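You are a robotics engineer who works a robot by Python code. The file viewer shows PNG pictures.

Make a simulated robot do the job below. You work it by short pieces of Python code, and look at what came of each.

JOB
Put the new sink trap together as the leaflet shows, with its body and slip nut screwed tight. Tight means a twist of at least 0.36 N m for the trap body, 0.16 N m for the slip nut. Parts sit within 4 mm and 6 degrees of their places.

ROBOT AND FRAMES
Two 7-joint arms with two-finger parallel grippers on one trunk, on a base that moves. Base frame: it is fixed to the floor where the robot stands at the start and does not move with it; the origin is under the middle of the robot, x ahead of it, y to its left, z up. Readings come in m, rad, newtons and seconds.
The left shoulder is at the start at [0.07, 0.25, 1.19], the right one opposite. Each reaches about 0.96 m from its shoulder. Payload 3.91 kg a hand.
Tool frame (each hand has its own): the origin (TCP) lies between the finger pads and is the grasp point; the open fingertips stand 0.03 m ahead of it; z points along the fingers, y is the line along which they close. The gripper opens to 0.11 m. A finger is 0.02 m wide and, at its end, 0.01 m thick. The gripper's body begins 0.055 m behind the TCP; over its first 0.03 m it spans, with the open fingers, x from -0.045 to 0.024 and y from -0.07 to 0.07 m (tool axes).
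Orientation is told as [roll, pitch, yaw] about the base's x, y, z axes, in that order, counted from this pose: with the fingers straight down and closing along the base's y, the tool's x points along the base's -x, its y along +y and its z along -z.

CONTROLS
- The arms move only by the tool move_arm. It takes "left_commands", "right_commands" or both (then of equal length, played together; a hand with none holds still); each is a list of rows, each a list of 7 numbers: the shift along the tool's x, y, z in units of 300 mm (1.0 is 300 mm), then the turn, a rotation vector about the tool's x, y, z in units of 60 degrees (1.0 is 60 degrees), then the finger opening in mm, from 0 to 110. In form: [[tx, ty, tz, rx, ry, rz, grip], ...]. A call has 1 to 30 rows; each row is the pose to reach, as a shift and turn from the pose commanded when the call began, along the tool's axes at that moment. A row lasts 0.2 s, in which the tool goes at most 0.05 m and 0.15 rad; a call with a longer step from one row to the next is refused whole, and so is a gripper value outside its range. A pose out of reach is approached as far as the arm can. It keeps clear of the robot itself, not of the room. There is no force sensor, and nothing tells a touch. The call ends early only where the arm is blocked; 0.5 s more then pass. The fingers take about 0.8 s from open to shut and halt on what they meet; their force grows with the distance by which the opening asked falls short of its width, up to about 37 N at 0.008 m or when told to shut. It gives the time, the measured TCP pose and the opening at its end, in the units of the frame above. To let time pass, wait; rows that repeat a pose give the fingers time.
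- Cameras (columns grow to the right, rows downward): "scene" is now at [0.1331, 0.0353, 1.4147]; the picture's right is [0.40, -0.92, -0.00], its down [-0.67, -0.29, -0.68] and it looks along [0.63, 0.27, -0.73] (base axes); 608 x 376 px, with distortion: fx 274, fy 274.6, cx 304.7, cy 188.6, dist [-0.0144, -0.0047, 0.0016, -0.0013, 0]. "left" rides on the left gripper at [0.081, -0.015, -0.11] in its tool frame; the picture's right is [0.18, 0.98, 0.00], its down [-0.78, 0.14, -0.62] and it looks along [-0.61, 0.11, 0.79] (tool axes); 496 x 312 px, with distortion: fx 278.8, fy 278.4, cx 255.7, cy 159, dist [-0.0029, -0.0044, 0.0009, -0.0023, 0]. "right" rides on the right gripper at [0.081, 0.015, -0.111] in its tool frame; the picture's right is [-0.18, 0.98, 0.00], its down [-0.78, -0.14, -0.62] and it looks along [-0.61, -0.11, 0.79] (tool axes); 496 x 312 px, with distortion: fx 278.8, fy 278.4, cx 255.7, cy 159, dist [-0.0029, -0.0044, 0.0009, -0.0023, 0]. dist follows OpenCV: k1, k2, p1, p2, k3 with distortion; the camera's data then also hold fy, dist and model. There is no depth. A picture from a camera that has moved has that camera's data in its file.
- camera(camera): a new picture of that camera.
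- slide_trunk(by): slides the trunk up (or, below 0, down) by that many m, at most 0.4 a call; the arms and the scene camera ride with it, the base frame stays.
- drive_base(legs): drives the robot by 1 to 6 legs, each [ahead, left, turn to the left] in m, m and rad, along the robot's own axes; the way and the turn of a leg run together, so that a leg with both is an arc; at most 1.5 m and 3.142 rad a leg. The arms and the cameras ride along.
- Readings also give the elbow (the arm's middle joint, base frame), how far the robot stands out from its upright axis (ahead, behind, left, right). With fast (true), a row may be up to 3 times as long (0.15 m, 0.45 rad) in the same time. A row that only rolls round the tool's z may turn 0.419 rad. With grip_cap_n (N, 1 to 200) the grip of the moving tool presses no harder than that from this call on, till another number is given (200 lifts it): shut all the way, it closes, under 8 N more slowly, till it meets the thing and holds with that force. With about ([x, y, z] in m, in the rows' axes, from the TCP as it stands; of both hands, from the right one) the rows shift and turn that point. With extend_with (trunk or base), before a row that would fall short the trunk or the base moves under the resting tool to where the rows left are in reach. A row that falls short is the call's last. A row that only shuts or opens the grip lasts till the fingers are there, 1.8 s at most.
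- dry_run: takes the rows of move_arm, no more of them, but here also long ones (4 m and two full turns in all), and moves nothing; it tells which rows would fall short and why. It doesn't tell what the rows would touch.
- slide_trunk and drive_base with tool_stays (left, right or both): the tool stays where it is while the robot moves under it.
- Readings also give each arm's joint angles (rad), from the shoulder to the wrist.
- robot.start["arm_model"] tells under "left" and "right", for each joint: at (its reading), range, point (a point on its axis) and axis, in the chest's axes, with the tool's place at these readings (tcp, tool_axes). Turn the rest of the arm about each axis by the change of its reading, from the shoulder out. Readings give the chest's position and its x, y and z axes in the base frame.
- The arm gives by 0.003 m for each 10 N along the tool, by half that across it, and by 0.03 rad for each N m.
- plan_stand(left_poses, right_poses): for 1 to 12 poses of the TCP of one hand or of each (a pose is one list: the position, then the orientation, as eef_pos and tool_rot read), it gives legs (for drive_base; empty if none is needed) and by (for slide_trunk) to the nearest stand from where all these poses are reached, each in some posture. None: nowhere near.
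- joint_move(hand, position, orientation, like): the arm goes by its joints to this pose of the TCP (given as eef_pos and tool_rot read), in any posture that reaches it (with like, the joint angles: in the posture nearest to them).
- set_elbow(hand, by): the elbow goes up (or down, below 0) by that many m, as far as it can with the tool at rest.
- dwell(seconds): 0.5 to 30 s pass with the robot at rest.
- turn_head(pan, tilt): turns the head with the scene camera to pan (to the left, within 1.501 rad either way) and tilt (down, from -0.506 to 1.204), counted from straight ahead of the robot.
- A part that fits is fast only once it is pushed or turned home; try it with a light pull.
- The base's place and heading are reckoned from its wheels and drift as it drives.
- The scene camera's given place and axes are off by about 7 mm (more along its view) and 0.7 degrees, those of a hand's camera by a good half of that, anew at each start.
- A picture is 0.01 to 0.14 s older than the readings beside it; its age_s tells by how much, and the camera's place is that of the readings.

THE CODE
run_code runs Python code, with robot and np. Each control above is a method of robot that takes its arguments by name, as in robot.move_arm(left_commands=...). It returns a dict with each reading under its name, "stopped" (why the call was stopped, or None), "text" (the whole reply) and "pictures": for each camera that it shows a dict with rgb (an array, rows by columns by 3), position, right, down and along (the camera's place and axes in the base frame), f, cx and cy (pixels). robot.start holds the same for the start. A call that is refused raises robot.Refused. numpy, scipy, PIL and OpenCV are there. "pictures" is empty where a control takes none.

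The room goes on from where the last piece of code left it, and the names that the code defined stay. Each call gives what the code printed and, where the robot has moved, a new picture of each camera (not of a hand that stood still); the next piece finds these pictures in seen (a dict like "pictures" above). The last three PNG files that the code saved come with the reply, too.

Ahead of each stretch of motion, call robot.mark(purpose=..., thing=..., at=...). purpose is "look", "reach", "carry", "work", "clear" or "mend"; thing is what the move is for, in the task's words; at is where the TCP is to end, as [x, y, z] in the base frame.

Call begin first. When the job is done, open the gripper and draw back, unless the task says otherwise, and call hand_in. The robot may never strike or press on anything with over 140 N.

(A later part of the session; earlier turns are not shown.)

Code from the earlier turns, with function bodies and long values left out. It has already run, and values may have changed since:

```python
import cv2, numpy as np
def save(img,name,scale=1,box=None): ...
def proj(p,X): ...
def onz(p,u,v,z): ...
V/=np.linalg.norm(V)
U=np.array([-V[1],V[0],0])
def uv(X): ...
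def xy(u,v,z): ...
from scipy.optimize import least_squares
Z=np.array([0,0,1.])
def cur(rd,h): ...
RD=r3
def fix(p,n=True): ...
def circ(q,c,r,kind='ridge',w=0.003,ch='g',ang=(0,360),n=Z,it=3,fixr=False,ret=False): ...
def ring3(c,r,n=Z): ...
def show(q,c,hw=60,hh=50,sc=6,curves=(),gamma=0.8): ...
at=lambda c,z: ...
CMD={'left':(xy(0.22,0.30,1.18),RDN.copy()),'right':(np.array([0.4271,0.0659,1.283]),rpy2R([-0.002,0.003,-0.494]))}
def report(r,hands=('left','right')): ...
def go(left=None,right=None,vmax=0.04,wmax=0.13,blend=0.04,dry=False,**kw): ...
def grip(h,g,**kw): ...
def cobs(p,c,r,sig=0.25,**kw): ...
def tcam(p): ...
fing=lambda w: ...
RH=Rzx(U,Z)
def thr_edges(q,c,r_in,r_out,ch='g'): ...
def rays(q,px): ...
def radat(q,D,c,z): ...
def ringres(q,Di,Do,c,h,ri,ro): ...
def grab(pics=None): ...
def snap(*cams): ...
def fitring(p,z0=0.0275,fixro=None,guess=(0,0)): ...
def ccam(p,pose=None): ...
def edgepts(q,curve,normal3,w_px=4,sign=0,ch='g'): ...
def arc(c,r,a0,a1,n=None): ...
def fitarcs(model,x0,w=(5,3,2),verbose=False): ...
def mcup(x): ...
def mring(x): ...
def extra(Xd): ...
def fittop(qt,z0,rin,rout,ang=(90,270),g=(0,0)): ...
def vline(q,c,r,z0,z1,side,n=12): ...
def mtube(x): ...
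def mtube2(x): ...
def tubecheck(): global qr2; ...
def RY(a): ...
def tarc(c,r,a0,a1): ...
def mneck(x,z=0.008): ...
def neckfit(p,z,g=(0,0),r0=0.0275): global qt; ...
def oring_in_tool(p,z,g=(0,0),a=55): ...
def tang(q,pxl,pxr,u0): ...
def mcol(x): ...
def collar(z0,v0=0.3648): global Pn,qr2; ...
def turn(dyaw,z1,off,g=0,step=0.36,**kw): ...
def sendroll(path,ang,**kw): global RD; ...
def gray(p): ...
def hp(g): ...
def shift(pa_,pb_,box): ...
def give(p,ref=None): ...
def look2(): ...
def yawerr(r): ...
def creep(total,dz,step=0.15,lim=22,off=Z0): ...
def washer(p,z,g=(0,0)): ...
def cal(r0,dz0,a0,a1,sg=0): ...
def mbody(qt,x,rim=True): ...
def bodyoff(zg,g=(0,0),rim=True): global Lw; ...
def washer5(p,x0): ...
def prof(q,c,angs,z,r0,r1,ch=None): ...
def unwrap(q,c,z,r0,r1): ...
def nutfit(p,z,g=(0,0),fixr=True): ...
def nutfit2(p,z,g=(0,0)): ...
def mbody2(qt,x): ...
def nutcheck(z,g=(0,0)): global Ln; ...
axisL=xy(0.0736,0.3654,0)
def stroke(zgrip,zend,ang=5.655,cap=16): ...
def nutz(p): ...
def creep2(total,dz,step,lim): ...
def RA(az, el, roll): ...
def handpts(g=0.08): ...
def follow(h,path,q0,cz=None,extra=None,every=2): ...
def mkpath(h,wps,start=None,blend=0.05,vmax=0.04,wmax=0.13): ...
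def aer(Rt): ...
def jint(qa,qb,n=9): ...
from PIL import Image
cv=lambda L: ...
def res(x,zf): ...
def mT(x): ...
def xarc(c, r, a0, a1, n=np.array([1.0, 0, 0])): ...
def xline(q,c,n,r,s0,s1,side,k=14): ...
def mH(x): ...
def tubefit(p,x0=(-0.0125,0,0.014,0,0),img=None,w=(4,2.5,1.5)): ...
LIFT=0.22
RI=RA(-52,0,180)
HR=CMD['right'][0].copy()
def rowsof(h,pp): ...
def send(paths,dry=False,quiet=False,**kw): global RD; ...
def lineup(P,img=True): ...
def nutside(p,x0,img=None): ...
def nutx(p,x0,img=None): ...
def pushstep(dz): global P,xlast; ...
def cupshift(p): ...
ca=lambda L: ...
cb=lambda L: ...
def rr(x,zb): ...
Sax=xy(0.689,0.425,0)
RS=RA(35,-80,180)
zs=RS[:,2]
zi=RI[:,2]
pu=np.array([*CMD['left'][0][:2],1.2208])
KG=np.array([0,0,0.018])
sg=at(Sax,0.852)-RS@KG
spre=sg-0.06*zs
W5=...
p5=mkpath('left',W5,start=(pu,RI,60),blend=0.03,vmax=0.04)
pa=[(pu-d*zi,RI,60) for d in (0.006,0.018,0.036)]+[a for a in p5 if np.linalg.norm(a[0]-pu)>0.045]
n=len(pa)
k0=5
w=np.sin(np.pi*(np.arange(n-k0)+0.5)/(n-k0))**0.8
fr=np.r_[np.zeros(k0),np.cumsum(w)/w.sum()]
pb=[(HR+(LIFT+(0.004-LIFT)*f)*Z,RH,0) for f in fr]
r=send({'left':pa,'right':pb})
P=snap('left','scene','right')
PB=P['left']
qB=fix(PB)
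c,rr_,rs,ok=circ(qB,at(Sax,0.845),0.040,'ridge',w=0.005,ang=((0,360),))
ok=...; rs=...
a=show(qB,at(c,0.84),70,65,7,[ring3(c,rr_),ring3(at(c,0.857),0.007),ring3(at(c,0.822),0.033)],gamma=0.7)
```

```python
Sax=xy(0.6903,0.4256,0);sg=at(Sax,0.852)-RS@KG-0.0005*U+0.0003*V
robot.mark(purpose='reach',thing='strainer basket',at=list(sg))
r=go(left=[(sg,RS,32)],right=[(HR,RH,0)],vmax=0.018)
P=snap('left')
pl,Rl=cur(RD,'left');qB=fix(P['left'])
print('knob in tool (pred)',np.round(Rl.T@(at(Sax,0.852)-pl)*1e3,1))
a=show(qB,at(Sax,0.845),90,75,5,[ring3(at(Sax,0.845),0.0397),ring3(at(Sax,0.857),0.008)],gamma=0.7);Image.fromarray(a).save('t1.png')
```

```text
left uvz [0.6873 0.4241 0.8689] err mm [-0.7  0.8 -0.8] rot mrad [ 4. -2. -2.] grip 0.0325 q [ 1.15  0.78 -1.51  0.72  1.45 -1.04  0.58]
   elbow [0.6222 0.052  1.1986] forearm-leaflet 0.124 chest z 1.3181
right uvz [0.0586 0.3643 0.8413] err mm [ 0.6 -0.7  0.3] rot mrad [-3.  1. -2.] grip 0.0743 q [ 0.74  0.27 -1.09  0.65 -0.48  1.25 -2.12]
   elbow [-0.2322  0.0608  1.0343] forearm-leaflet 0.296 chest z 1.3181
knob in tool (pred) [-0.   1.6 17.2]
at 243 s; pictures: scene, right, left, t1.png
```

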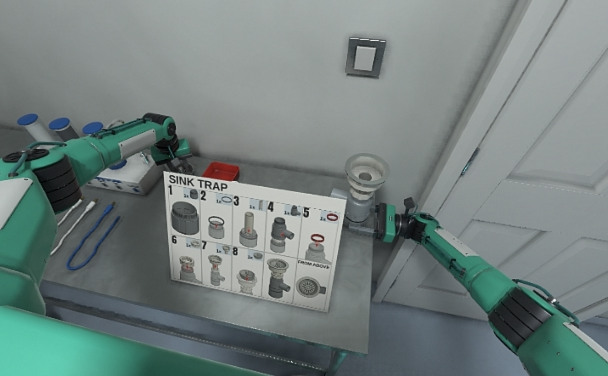

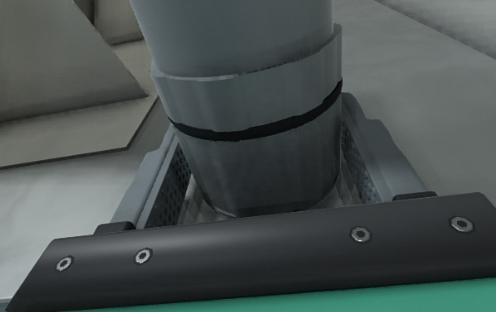

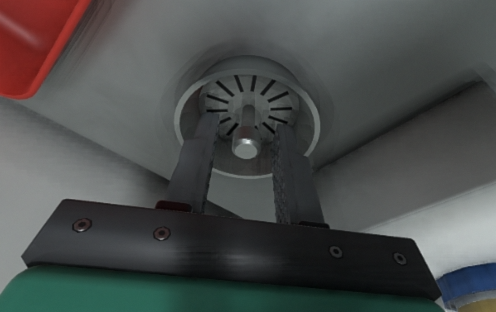

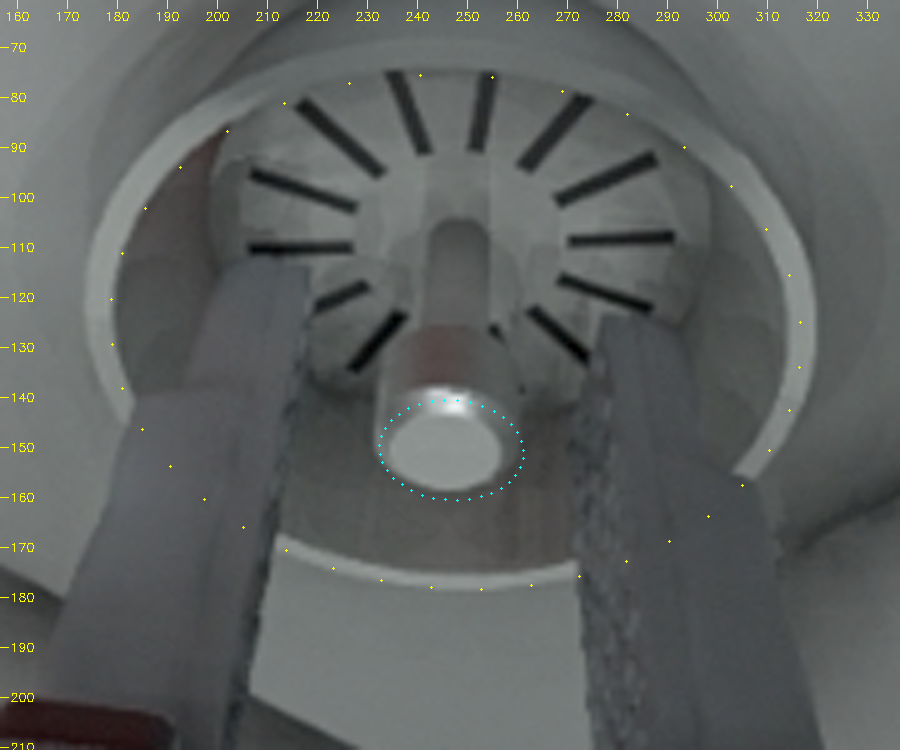

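```python
r=grip('left',0,grip_cap_n=22)
P=snap('left');PB2=P['left']
RP=RA(-25,-80,180)
NS=RS.T@Z   # strainer's up axis in the tool frame
def strfit(p,c0,img=None,ang=None):
    qt=tcam(p)
    c,r_,rs,ok=circ(qt,c0,0.0397,'ridge',w=0.004,n=-NS,ang=((-85,85),(162,198)),fixr=False)
    print('rim centre in tool',np.round(c*1e3,1),'r',round(r_*1e3,1),'res',round(rs*1e3,2),ok)
    if img: Image.fromarray(show(qt,c,90,75,5,[ring3(c,r_,-NS)],gamma=0.7)).save(img)
    return c
cs=strfit(PB2,KG-0.007*NS,'t1.png')
pp_=at(axisL,1.051+0.025+0.028)-RP@cs
W6=[(sg+0.10*Z,RS,0),(xy(0.60,0.40,1.15),RA(25,-80,180),0),(xy(0.20,0.37,1.17),RA(-15,-80,180),0),(pp_+0.02*Z+0.02*U,RP,0),(pp_,RP,0)]
p6=mkpath('left',W6,blend=0.06);print(len(p6));q=follow('left',p6,RD['left_joint angles'],every=3,extra=ring3(cs-0.025*NS,0.04,NS)[::8])
t=go(left=W6,blend=0.06,dry=True)
```

```text
left uvz [0.6871 0.4239 0.8694] err mm [-0.9  0.5 -0.3] rot mrad [ 4.  2. -4.] grip 0.0146 q [ 1.15  0.78 -1.51  0.73  1.44 -1.04  0.58]
   elbow [0.6238 0.0492 1.1998] forearm-leaflet 0.124 chest z 1.3181
rim centre in tool [ 1.1  0.7 24.9] r 40.1 res 0.3 0.9615384615384616
23
0 [0.688 0.423 0.884] err 0.000 q [ 1.2  0.8 -1.5  0.7  1.4 -1.1  0.6] hand-leaf 0.150 arm-leaf 0.129 minz 0.834 maxv 0.492
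3 [0.675 0.42  0.993] err 0.000 q [ 1.3  0.9 -1.5  1.   1.4 -1.2  0.7] hand-leaf 0.121 arm-leaf 0.183 minz 0.944 maxv 0.488
6 [0.624 0.406 1.1  ] err 0.000 q [ 1.5  1.  -1.5  1.3  1.4 -1.4  0.7] hand-leaf 0.124 arm-leaf 0.234 minz 1.050 maxv 0.470
9 [0.537 0.395 1.153] err 0.000 q [ 1.5  1.  -1.5  1.4  1.4 -1.5  0.8] hand-leaf 0.138 arm-leaf 0.254 minz 1.103 maxv 0.451
12 [0.418 0.386 1.159] err 0.000 q [ 1.5  0.8 -1.5  1.6  1.4 -1.5  0.8] hand-leaf 0.129 arm-leaf 0.250 minz 1.109 maxv 0.429
15 [0.299 0.377 1.165] err 0.000 q [ 1.6  0.7 -1.5  1.6  1.4 -1.6  0.8] hand-leaf 0.122 arm-leaf 0.250 minz 1.115 maxv 0.419
18 [0.18  0.369 1.165] err 0.000 q [ 1.6  0.4 -1.5  1.6  1.4 -1.5  0.8] hand-leaf 0.115 arm-leaf 0.246 minz 1.115 maxv 0.422
21 [0.081 0.362 1.136] err 0.000 q [ 1.5  0.2 -1.5  1.4  1.4 -1.5  0.8] hand-leaf 0.106 arm-leaf 0.228 minz 1.086 maxv 0.423
22 [0.074 0.362 1.129] err 0.000 q [ 1.5  0.2 -1.5  1.4  1.4 -1.5  0.8] hand-leaf 0.107 arm-leaf 0.223 minz 1.079 maxv 0.423
DRY 23 rows: every row is in reach
at 244 s; pictures: scene, right, left, t1.png
```

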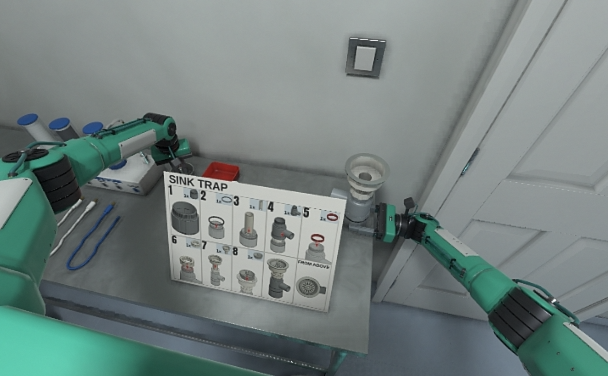

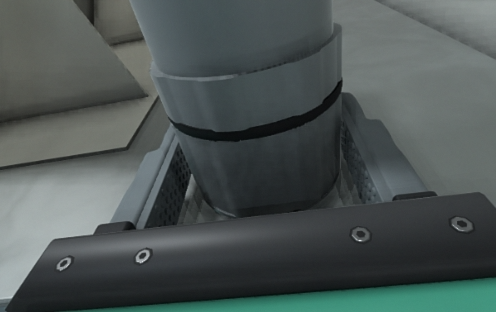

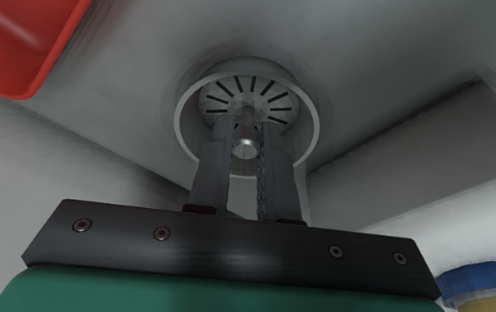

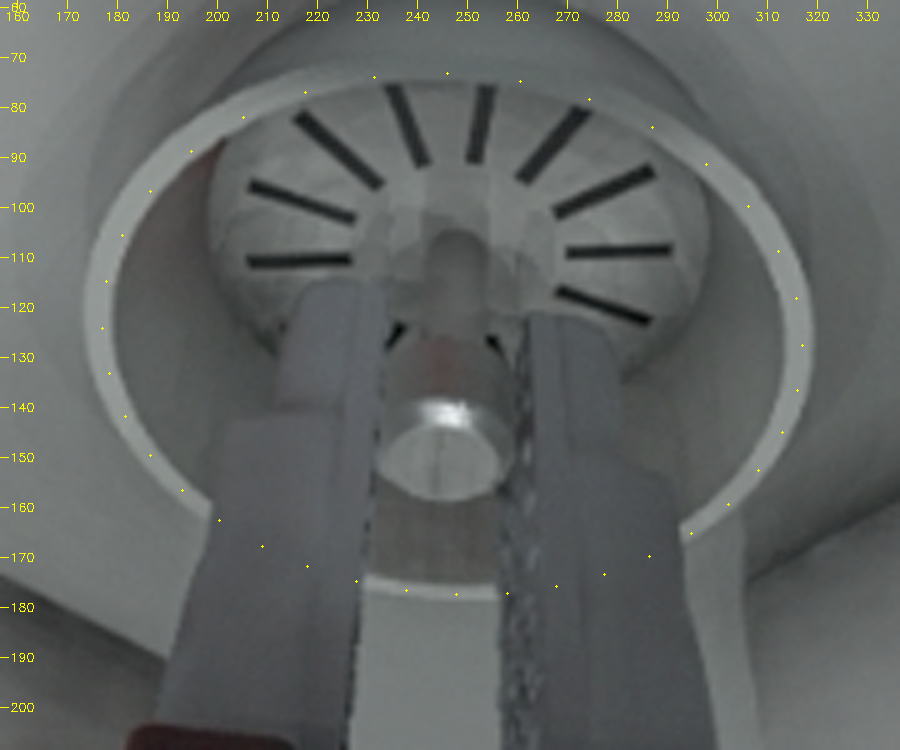

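```python
robot.mark(purpose='carry',thing='strainer basket',at=list(pp_-0.06*Z))
r=go(left=W6,blend=0.06)
P=snap('left','scene');PC=P['left']
cs2=strfit(PC,cs)
qC=fix(PC);a=show(qC,at(axisL,1.07),100,85,5,[ring3(at(axisL,1.051),0.057),ring3(at(axisL,1.051),0.043)],gamma=0.8);Image.fromarray(a).save('t1.png')
```

```text
left uvz [0.0719 0.3618 1.1301] err mm [-2.5 -0.4  1.4] rot mrad [ 4. -3.  2.] grip 0.0146 q [ 1.54  0.22 -1.52  1.44  1.41 -1.48  0.78]
   elbow [0.4229 0.1757 1.3087] forearm-leaflet 0.23 chest z 1.3195
rim centre in tool [ 1.3  0.9 24.9] r 40.2 res 0.22 0.7884615384615384
at 249 s; pictures: scene, right, left, t1.png
```

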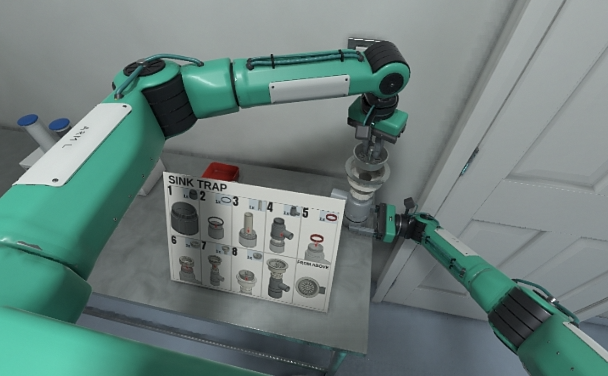

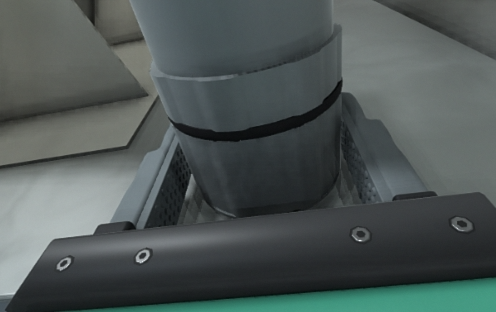

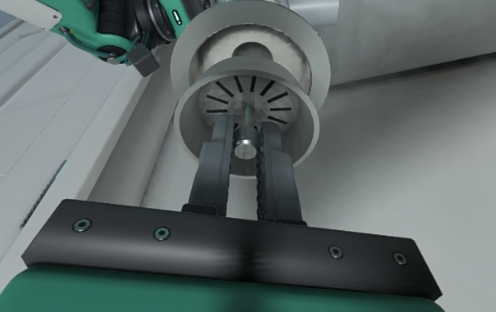

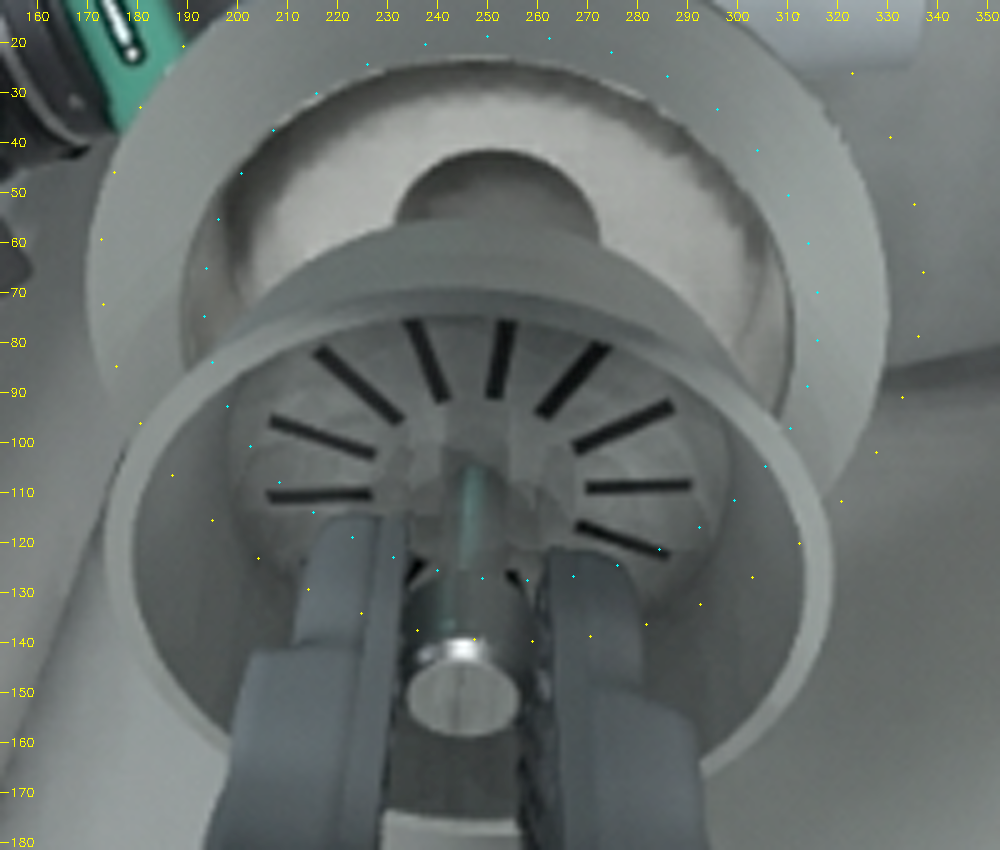

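```python
cv=lambda L,o:(np.array(L,float)+.5)/5-.5+o
u0,v0=proj(qC,at(axisL,1.07))[0];o=np.array([int(u0)-100,int(v0)-85])
S={'out':cv([(225,0),(160,80),(118,135),(88,250),(90,340),(112,430),(725,0),(800,75),(865,185),(890,300),(878,400),(835,480)],o),
'in':cv([(180,300),(205,205),(280,120),(380,73),(490,58),(600,80),(700,140),(770,230),(795,320),(785,400)],o),
'hole':cv([(393,220),(420,175),(490,148),(560,172),(598,235)],o)}
def res(x,ro):
    c=xy(x[0],x[1],0);oo=[]
    for k,z,r_ in (('out',x[2],ro),('in',x[2],x[3]),('hole',x[4],0.0168)):
        for u_,v_ in S[k]: oo.append(np.linalg.norm((onz(qC,u_,v_,z)-c)[:2])-r_)
    return np.array(oo)
for ro in (0.0555,0.056,0.0566):
    so=least_squares(res,[0.074,0.365,1.051,0.043,1.017],args=(ro,));print(ro,np.round(so.x,4),np.round(np.std(so.fun)*1e3,2))
def mF(x):
    c=xy(x[0],x[1],x[2]);return [(qC,*arc(c,0.056,50,120),0),(qC,*arc(c,0.056,195,265),0),(qC,*arc(c,x[3],75,245),0)]
x=least_squares(res,so.x,args=(0.056,)).x
xf,rs,sd=fitarcs(mF,x[:4],w=(2.5,1.5));print(np.round(xf,4),rs,np.round(sd*1e3,2))
pl,Rl=cur(RD,'left');CS=np.array([0.0012,0.0004,0.0249])
print('strainer rim centre',uv(pl+Rl@CS))
Image.fromarray(show(qC,at(axisL,1.07),100,85,5,[m[1] for m in mF(xf)]+[ring3(xy(xf[0],xf[1],x[4]),0.0168)],gamma=0.8)).save('t1.png')
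```

```text
0.0555 [0.0704 0.3649 1.0548 0.0424 1.0237] 0.43
0.056 [0.07   0.3659 1.0532 0.0428 1.0215] 0.42
0.0566 [0.0696 0.367  1.0514 0.0432 1.0188] 0.42
[0.0697 0.3672 1.0522 0.0433] 0.2469529365559712 [0.08 0.14 0.29 0.12]
strainer rim centre [0.0709 0.3647 1.1054]
at 249 s; pictures: t1.png
```

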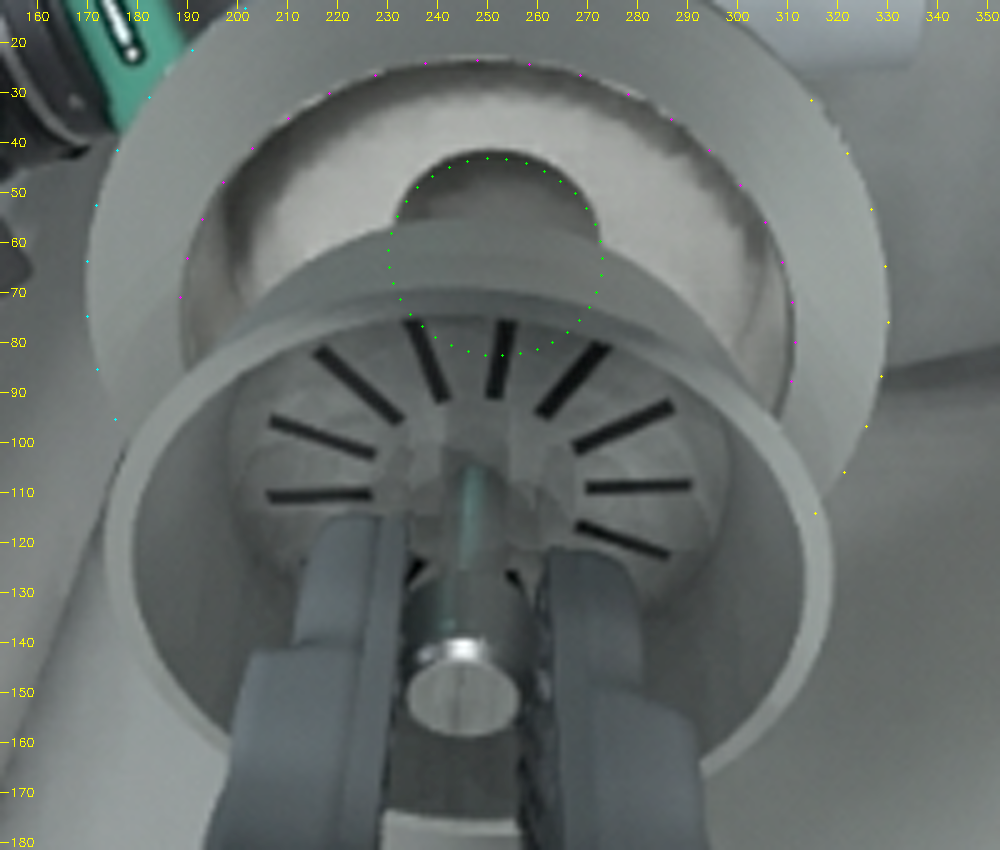

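```python
p7=pp_-0.003*U+0.0018*V-0.043*Z
r=go(left=[(p7+0.025*Z,RP,0),(p7,RP,0)],vmax=0.014,blend=0.01)
P=snap('left','scene');PC=P['left'];qC=fix(PC)
def flfit(qC,x0,img=None):
    def mF(x):
        c=xy(x[0],x[1],x[2]);return [(qC,*arc(c,0.056,55,125),0),(qC,*arc(c,0.056,185,255),0),(qC,*arc(c,0.0431,100,210),0)]
    xf,rs,sd=fitarcs(mF,x0,w=(4,2.5,1.5));print('flange',np.round(xf,4),round(rs,2),np.round(sd*1e3,2))
    pl,Rl=cur(RD,'left');s=pl+Rl@CS;print('strainer rim',uv(s),'flange - rim mm',np.round((xf-uv(s))*1e3,1))
    if img: Image.fromarray(show(qC,xy(*xf),115,90,4,[m[1] for m in mF(xf)]+[ring3(s,0.0397)],gamma=0.8)).save(img)
    return xf
xf2=flfit(qC,xf[:3],'t1.png')
```

```text
left uvz [0.0713 0.3648 1.0855] err mm [-0.   0.8 -0.2] rot mrad [ 4. -3.  2.] grip 0.0146 q [ 1.48  0.21 -1.55  1.42  1.36 -1.43  0.77]
   elbow [0.425  0.1776 1.282 ] forearm-leaflet 0.198 chest z 1.3195
flange [0.07   0.3656 1.0506] 0.14 [0.06 0.09 0.17]
strainer rim [0.0703 0.3677 1.0608] flange - rim mm [ -0.4  -2.1 -10.1]
at 251 s; pictures: scene, left, t1.png
```

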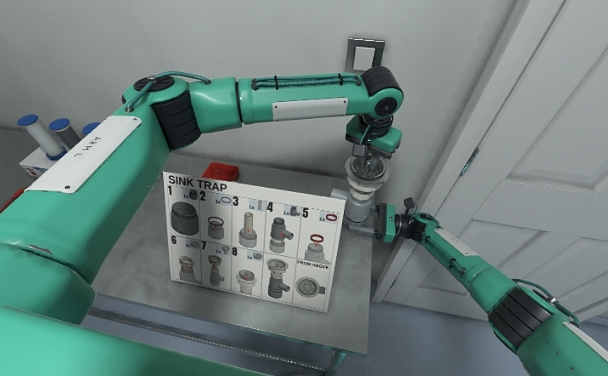

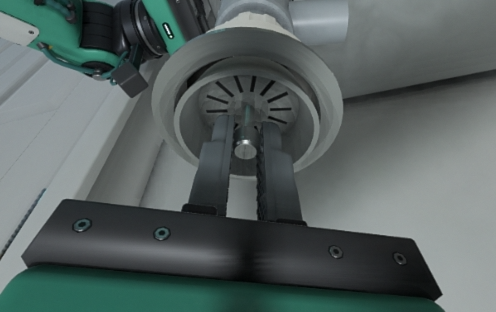

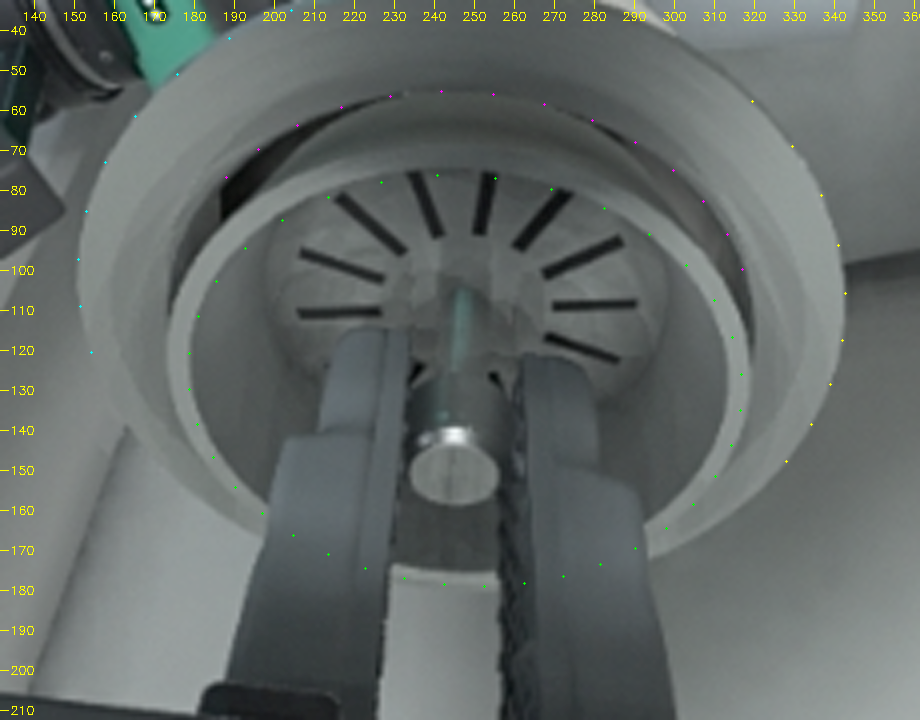

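```python
def both(p,xf0,img=None):
    q=ccam(p);s0=uv(CMD['left'][0]+CMD['left'][1]@CS)
    def mF(x):
        c=xy(x[0],x[1],x[2]);return [(q,*arc(c,0.056,55,125),0),(q,*arc(c,0.056,185,255),0),(q,*arc(c,0.0431,100,210),0)]
    xf,rs,sd=fitarcs(mF,xf0,w=(4,2.5,1.5))
    def mS(x):
        c=xy(x[0],x[1],x[2]);return [(q,*arc(c,x[3],30,280),-1),(q,*arc(c,x[3],-32,-18),-1)]
    def mS2(x): return [(m[0],m[1],m[2],1) for m in mS(x)]
    xs,rs2,sd2=fitarcs(mS2,[*s0,0.0384],w=(3,2,1.5))
    print('flange',np.round(xf,4),round(rs,2),'strainer inner rim',np.round(xs,4),round(rs2,2),np.round(sd2*1e3,2),'diff mm',np.round((xf-xs[:3])*1e3,1))
    if img: Image.fromarray(show(q,xy(*xf),115,90,4,[m[1] for m in mF(xf)]+[m[1] for m in mS(xs)],gamma=0.8)).save(img)
    return xf,xs
xf3,xs3=both(PC,xf2,'t1.png')
```

```text
flange [0.0705 0.3661 1.0516] 0.14 strainer inner rim [-0.9098  3.238  -2.1908  1.0936] 0.1 [1.25 1.03 1.12 1.06] diff mm [  980.3 -2871.9  3242.4]
at 251 s; pictures: t1.png
```

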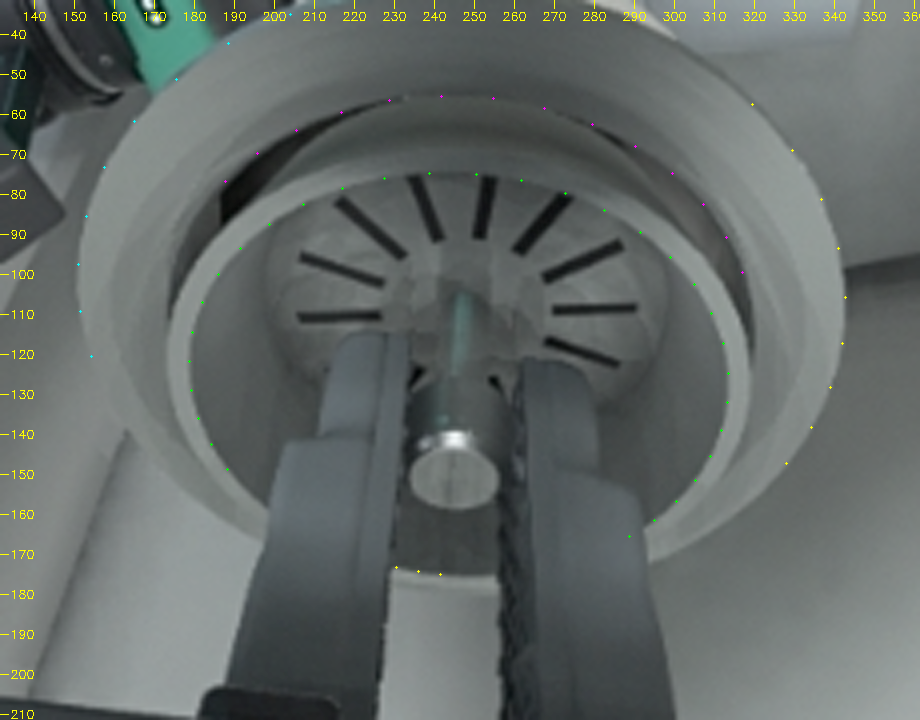

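```python
def both(p,xf0,img=None):
    q=ccam(p);s0=uv(CMD['left'][0]+CMD['left'][1]@CS)
    def mF(x):
        c=xy(x[0],x[1],x[2]);return [(q,*arc(c,0.056,45,125),0),(q,*arc(c,0.056,185,265),0),(q,*arc(c,0.0431,100,210),0)]
    xf,rs,sd=fitarcs(mF,xf0,w=(4,2.5,1.5))
    def mS(x):
        c=xy(x[0],x[1],x[2]);return [(q,*arc(c,0.0384,30,280),1),(q,*arc(c,0.0384,-32,-18),1)]
    xs,rs2,sd2=fitarcs(mS,s0,w=(3,2,1.5))
    print('flange',np.round(xf,4),round(rs,2),'strainer rim',np.round(xs,4),round(rs2,2),'diff mm',np.round((xf-xs)*1e3,1))
    if img: Image.fromarray(show(q,xy(*xf),115,90,4,[m[1] for m in mF(xf)]+[m[1] for m in mS(xs)],gamma=0.8)).save(img)
    return xf,xs
xf3,xs3=both(PC,xf2)
d=xf3-xs3
if np.abs(d[:2]).max()<0.003 and -0.013<d[2]<-0.007:
    p8=p7+0.8*(d[0]*U+d[1]*V)+(d[2]-0.0045)*Z
    r=go(left=[(p8,RP,0)],vmax=0.005)
    P=snap('left','scene');xf4,xs4=both(P['left'],xf3,'t1.png')
```

```text
flange [0.0705 0.3661 1.0516] 0.16 strainer rim [0.0706 0.3659 1.0615] 0.1 diff mm [-0.   0.2 -9.9]
left uvz [0.0711 0.3631 1.0696] err mm [-0.2 -1.  -1.8] rot mrad [ 4. -3.  2.] grip 0.0146 q [ 1.46  0.21 -1.56  1.42  1.34 -1.41  0.77]
   elbow [0.4214 0.1732 1.2742] forearm-leaflet 0.187 chest z 1.3195
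flange [0.0698 0.3665 1.0523] 0.2 strainer rim [0.0704 0.3663 1.047 ] 0.13 diff mm [-0.6  0.2  5.3]
at 253 s; pictures: scene, left, t1.png
```

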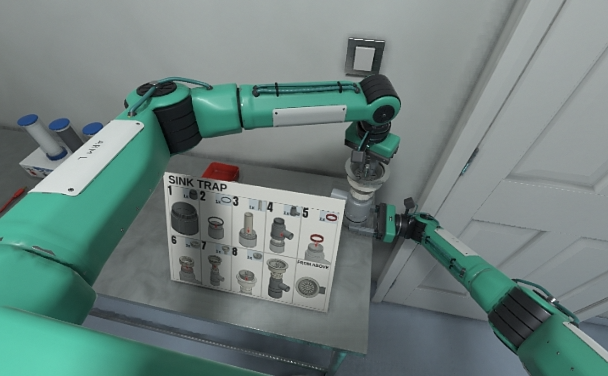

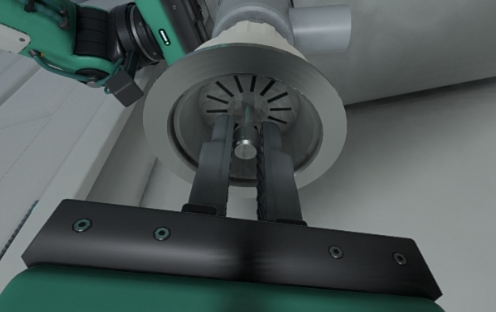

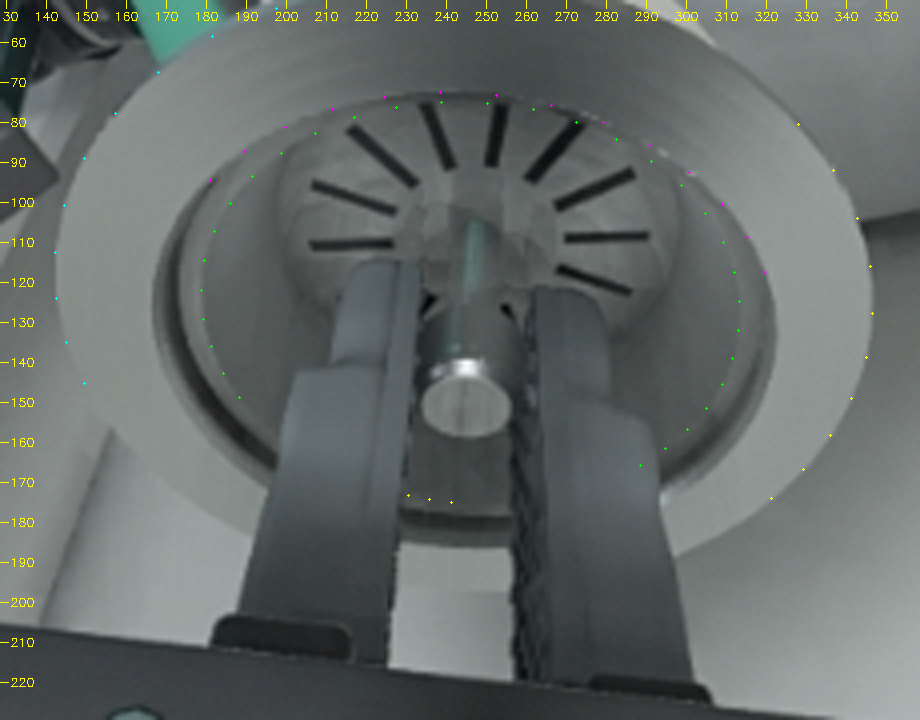

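```python
last=xf4[2]-xs4[2]
for k in range(3):
    p=CMD['left'][0]-0.003*Z-(0.0004*U if k==0 else 0)
    r=send({'left':[(p+0.0015*Z,RP,0),(p,RP,0)]},quiet=True);P=snap('left');xf4,xs4=both(P['left'],xf4,'t1.png')
    d=xf4[2]-xs4[2];print('left err',np.round((cur(r,'left')[0]-CMD['left'][0])*1e3,1),r['left_grip_width'])
    if d-last<0.0018: break
    last=d
P=snap('left','scene','right')
```

```text
flange [0.0703 0.3663 1.0506] 0.2 strainer rim [0.0701 0.3664 1.0434] 0.23 diff mm [ 0.2 -0.1  7.1]
left err [ 0.3 -0.3  1.2] 0.0146
at 253 s; pictures: scene, right, t1.png
```

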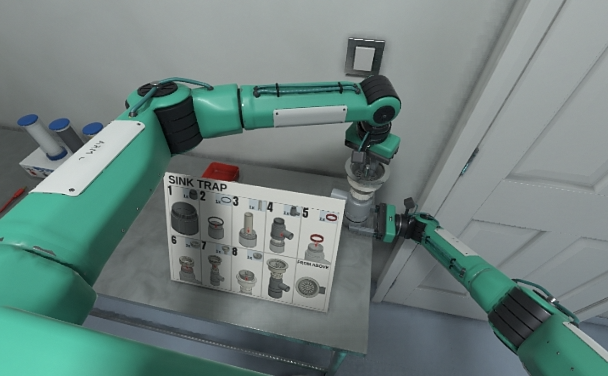

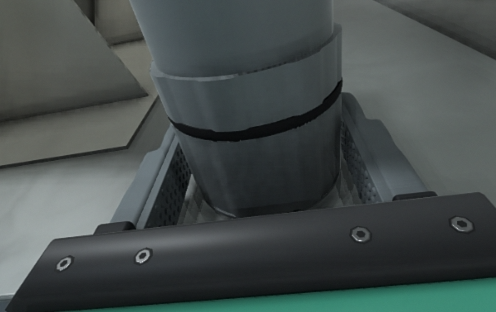

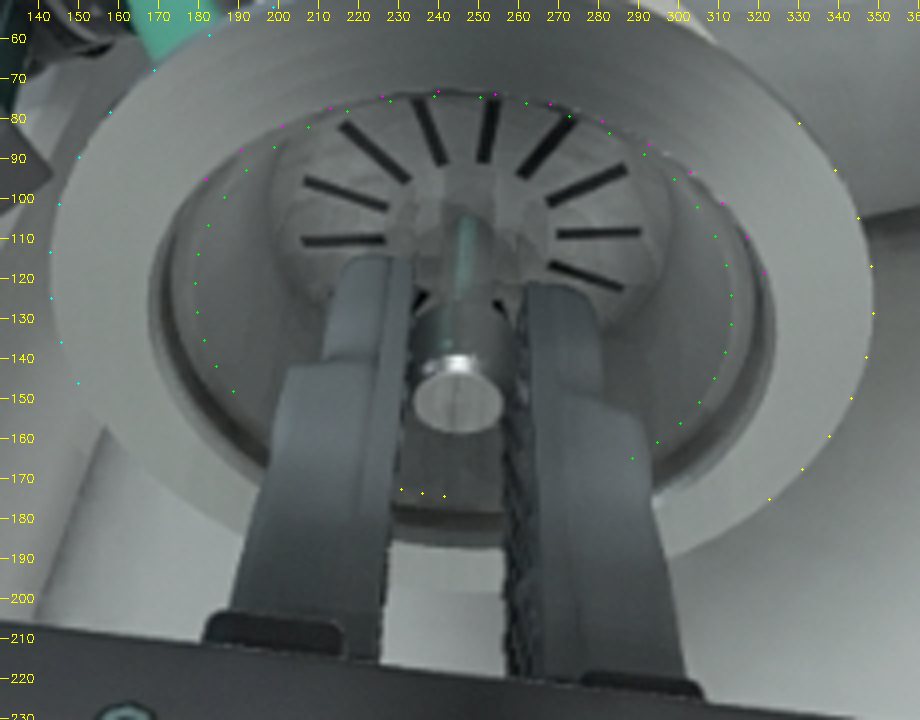

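```python
p9=CMD['left'][0]+0.001*Z;pe=p9+0.11*Z-0.02*V+0.01*U
robot.mark(purpose='clear',thing='strainer basket',at=list(pe))
send({'left':[(p9,RP,36)]},quiet=True,grip_cap_n=200)
r=go(left=[(p9+0.05*Z,RP,36),(pe,RP,60)],vmax=0.028,blend=0.03)
P=snap('left','scene','right');PE=P['left'];q=ccam(PE)
Image.fromarray(show(q,xy(*xf4),90,70,6,[ring3(xy(*xf4),0.056),ring3(xy(*xs4),0.0384)],gamma=0.8)).save('t1.png')
```

```text
left uvz [0.0798 0.3444 1.1783] err mm [-1.2  0.3 -1.1] rot mrad [-1.  1.  5.] grip 0.06 q [ 1.59  0.25 -1.47  1.52  1.45 -1.55  0.81]
   elbow [0.4387 0.1733 1.331 ] forearm-leaflet 0.255 chest z 1.3194
at 256 s; pictures: scene, right, left, t1.png
```

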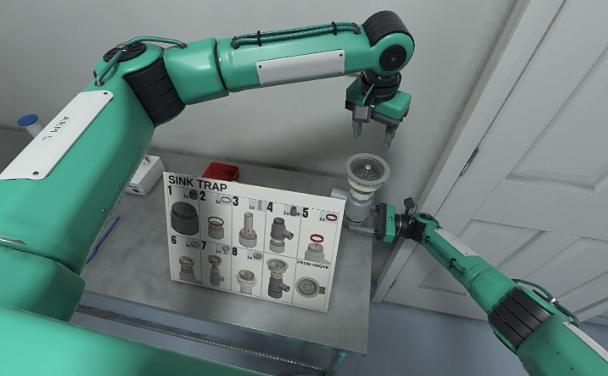

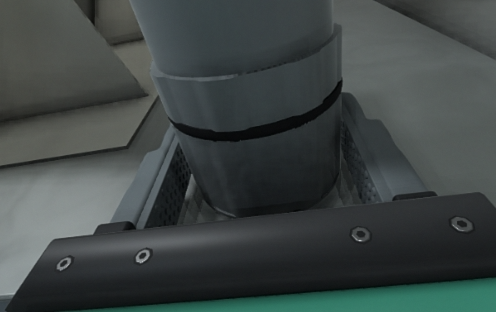

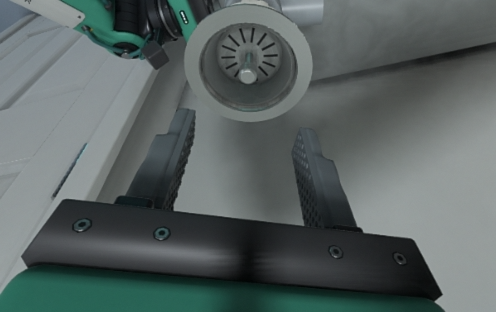

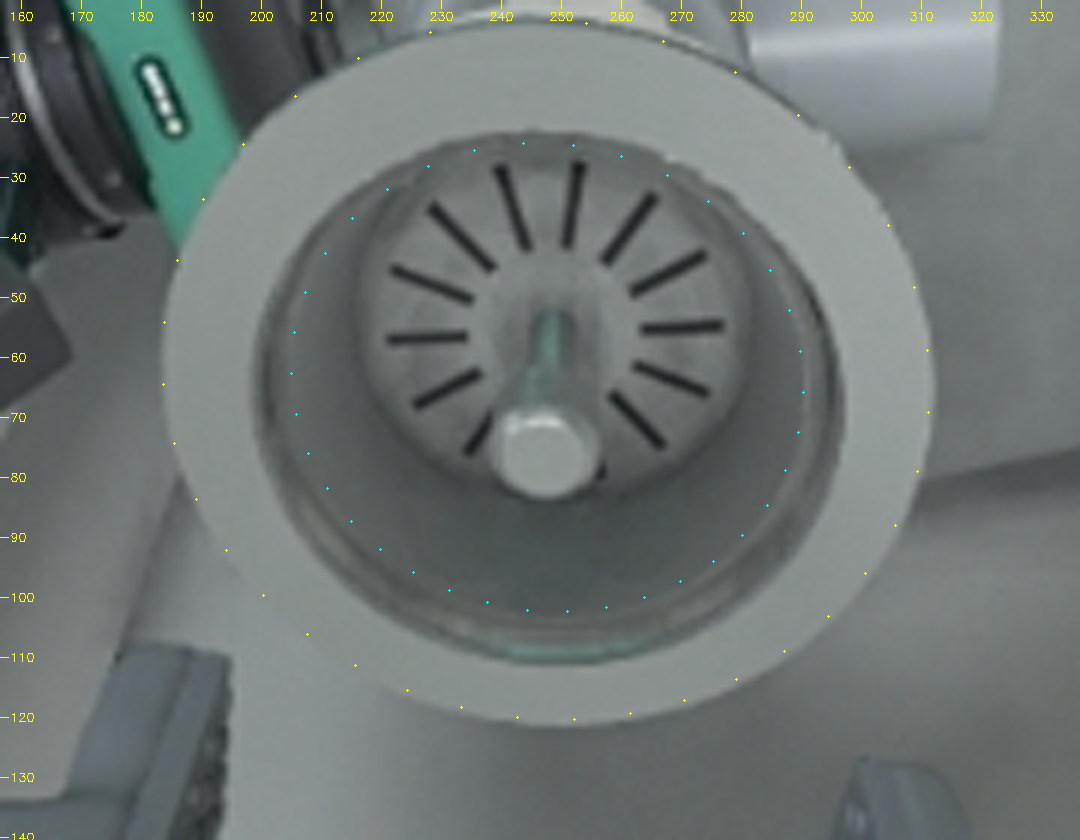

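```python
robot.mark(purpose='clear',thing='trap cup',at=list(HR-0.14*U-0.04*V+0.04*Z))
r=send({'right':[(HR,RH,80),(HR,RH,100)]})
P=snap('left','scene','right');cupshift(P['right'])
q=ccam(P['left'])
Image.fromarray(show(q,xy(*xf4),90,70,6,[ring3(xy(*xf4),0.056),ring3(xy(*xs4),0.0384)],gamma=0.8)).save('t1.png')
```

```text
right uvz [0.0569 0.3636 0.8417] err mm [-1.1 -1.4  0.7] rot mrad [0. 2. 1.] grip 0.1001 q [ 0.74  0.26 -1.09  0.64 -0.48  1.25 -2.12]
   elbow [-0.2298  0.0587  1.0374] forearm-leaflet 0.296 chest z 1.3194
oring shift px [ 0.71 -1.3 ]
at 257 s; pictures: scene, right, t1.png
```

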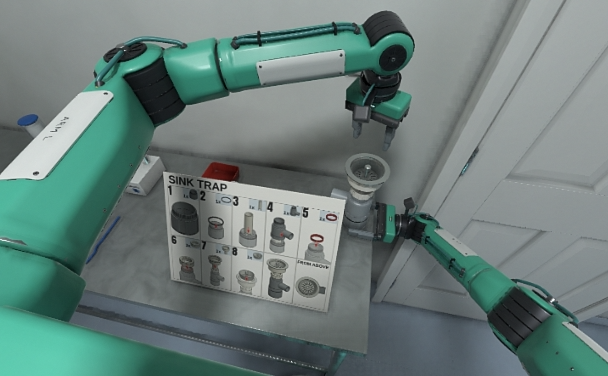

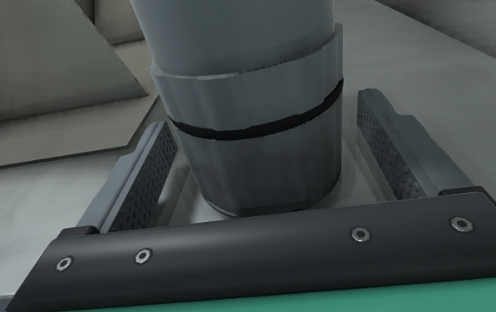

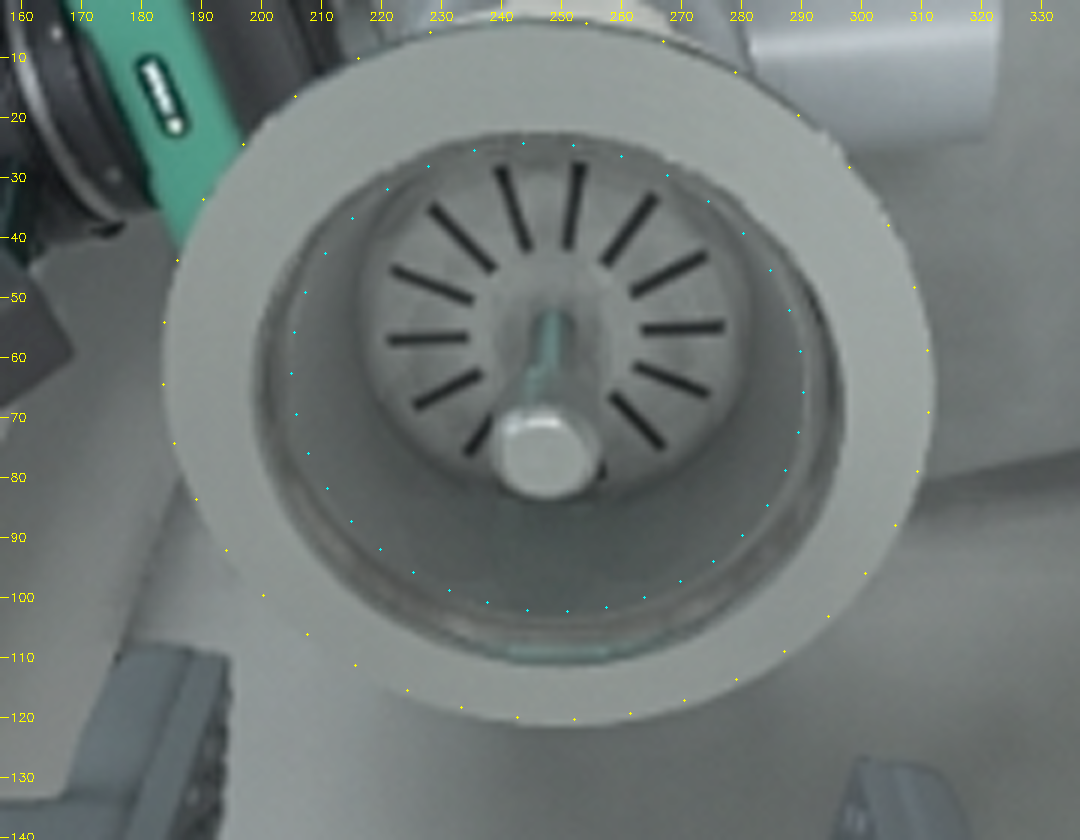

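```python
WRb=[(HR-0.09*U+0.002*Z,RH,100),(HR-0.17*U-0.04*V+0.09*Z,RH,100)]
WLb=[(pe+0.09*U-0.04*V+0.06*Z,RP,90)]
t=go(left=WLb,right=WRb,vmax=0.028,blend=0.025,dry=True)
if 'every row' in t:
    robot.mark(purpose='clear',thing='sink trap',at=list(WRb[-1][0]))
    r=go(left=WLb,right=WRb,vmax=0.028,blend=0.025)
    P=snap('left','scene','right')
    qS=fix(P['scene']);Image.fromarray(show(qS,at(axisL,0.94),50,55,9,[],gamma=0.8)).save('t1.png')
    save(P['scene']['rgb'],'t2.png',5,(160,165,350,320))
```

```text
DRY 10 rows: every row is in reach
left uvz [0.1695 0.3038 1.2385] err mm [-1.4 -0.3 -0.9] rot mrad [-2. -3.  3.] grip 0.0899 q [ 1.66  0.48 -1.4   1.75  1.56 -1.64  0.82]
   elbow [0.5251 0.1419 1.3552] forearm-leaflet 0.286 chest z 1.3178
right uvz [-0.1111  0.3228  0.9284] err mm [ 0.9 -2.2 -2.6] rot mrad [0. 1. 2.] grip 0.1001 q [ 0.66  0.72 -1.03  1.11 -0.41  1.27 -1.98]
   elbow [-0.3943 -0.0059  1.0763] forearm-leaflet 0.438 chest z 1.3178
at 260 s; pictures: scene, right, left, t1.png, t2.png
```

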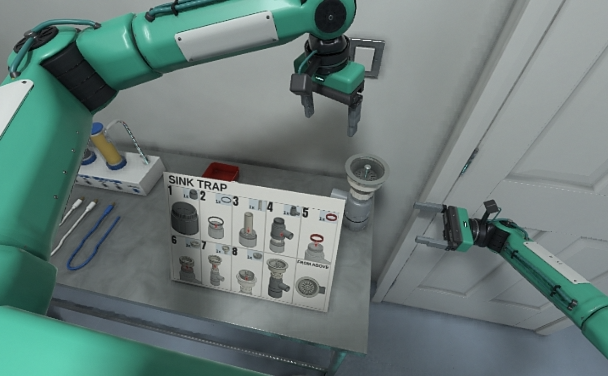

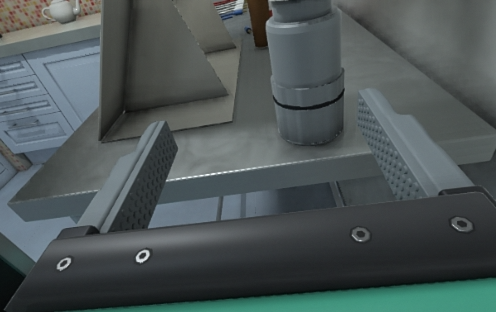

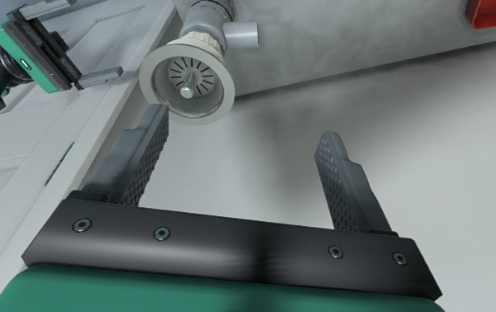

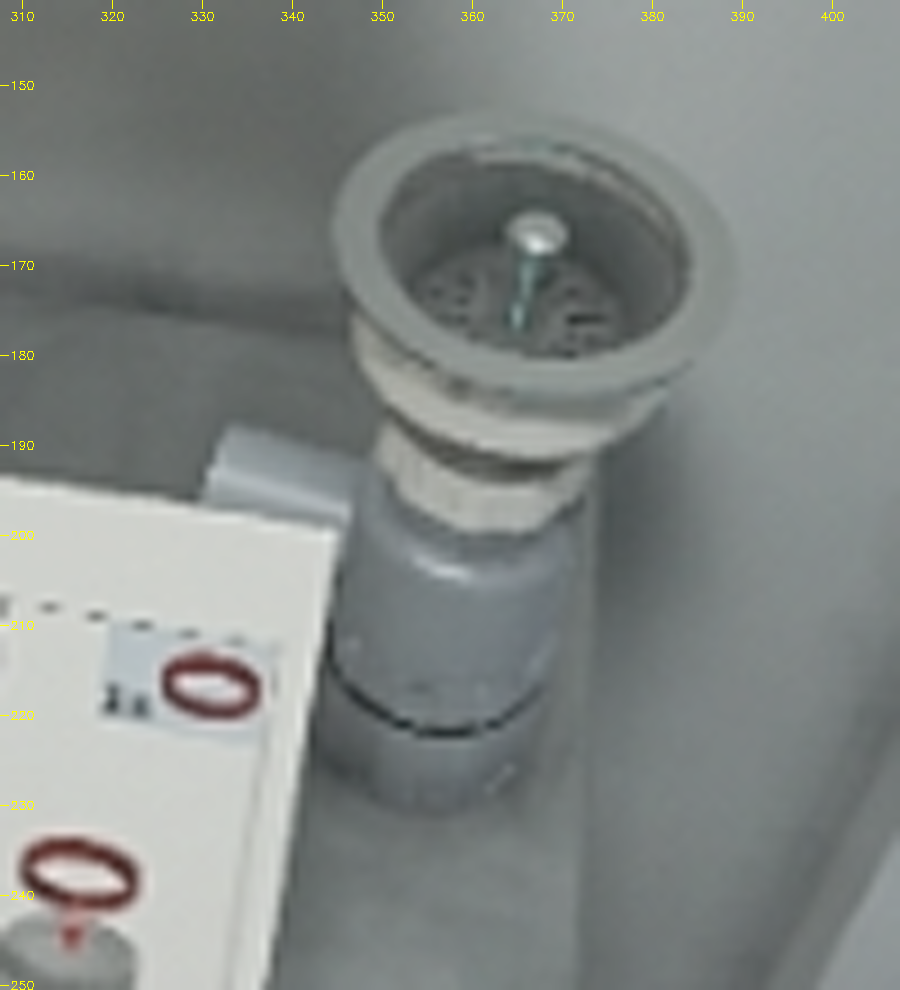

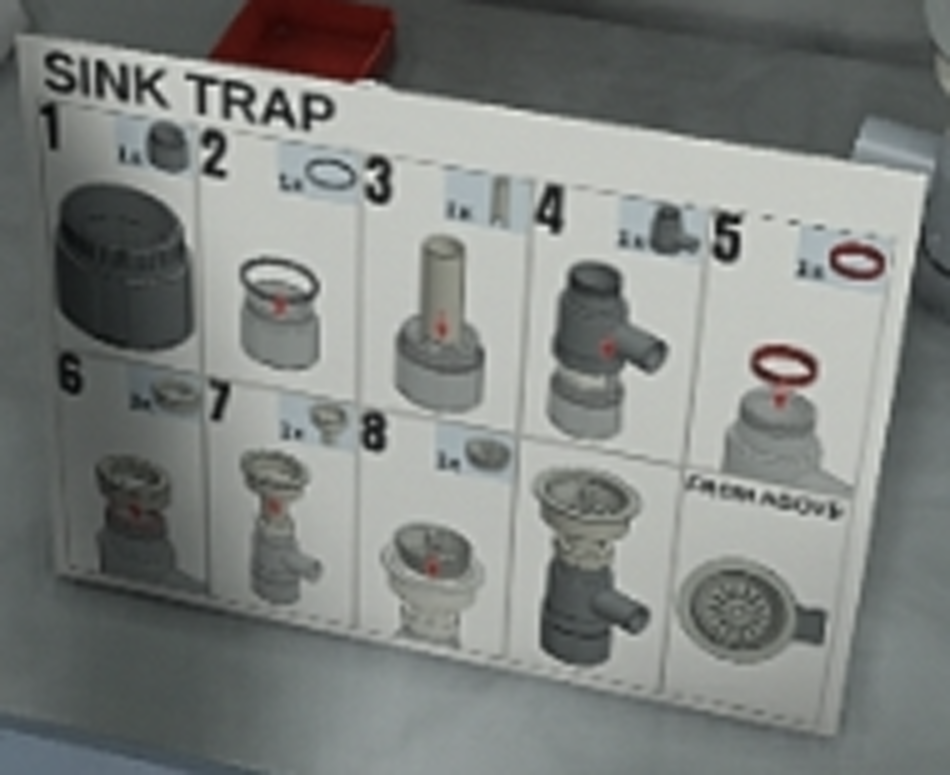

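Request:
hand_in()

```text
Handed in.
```

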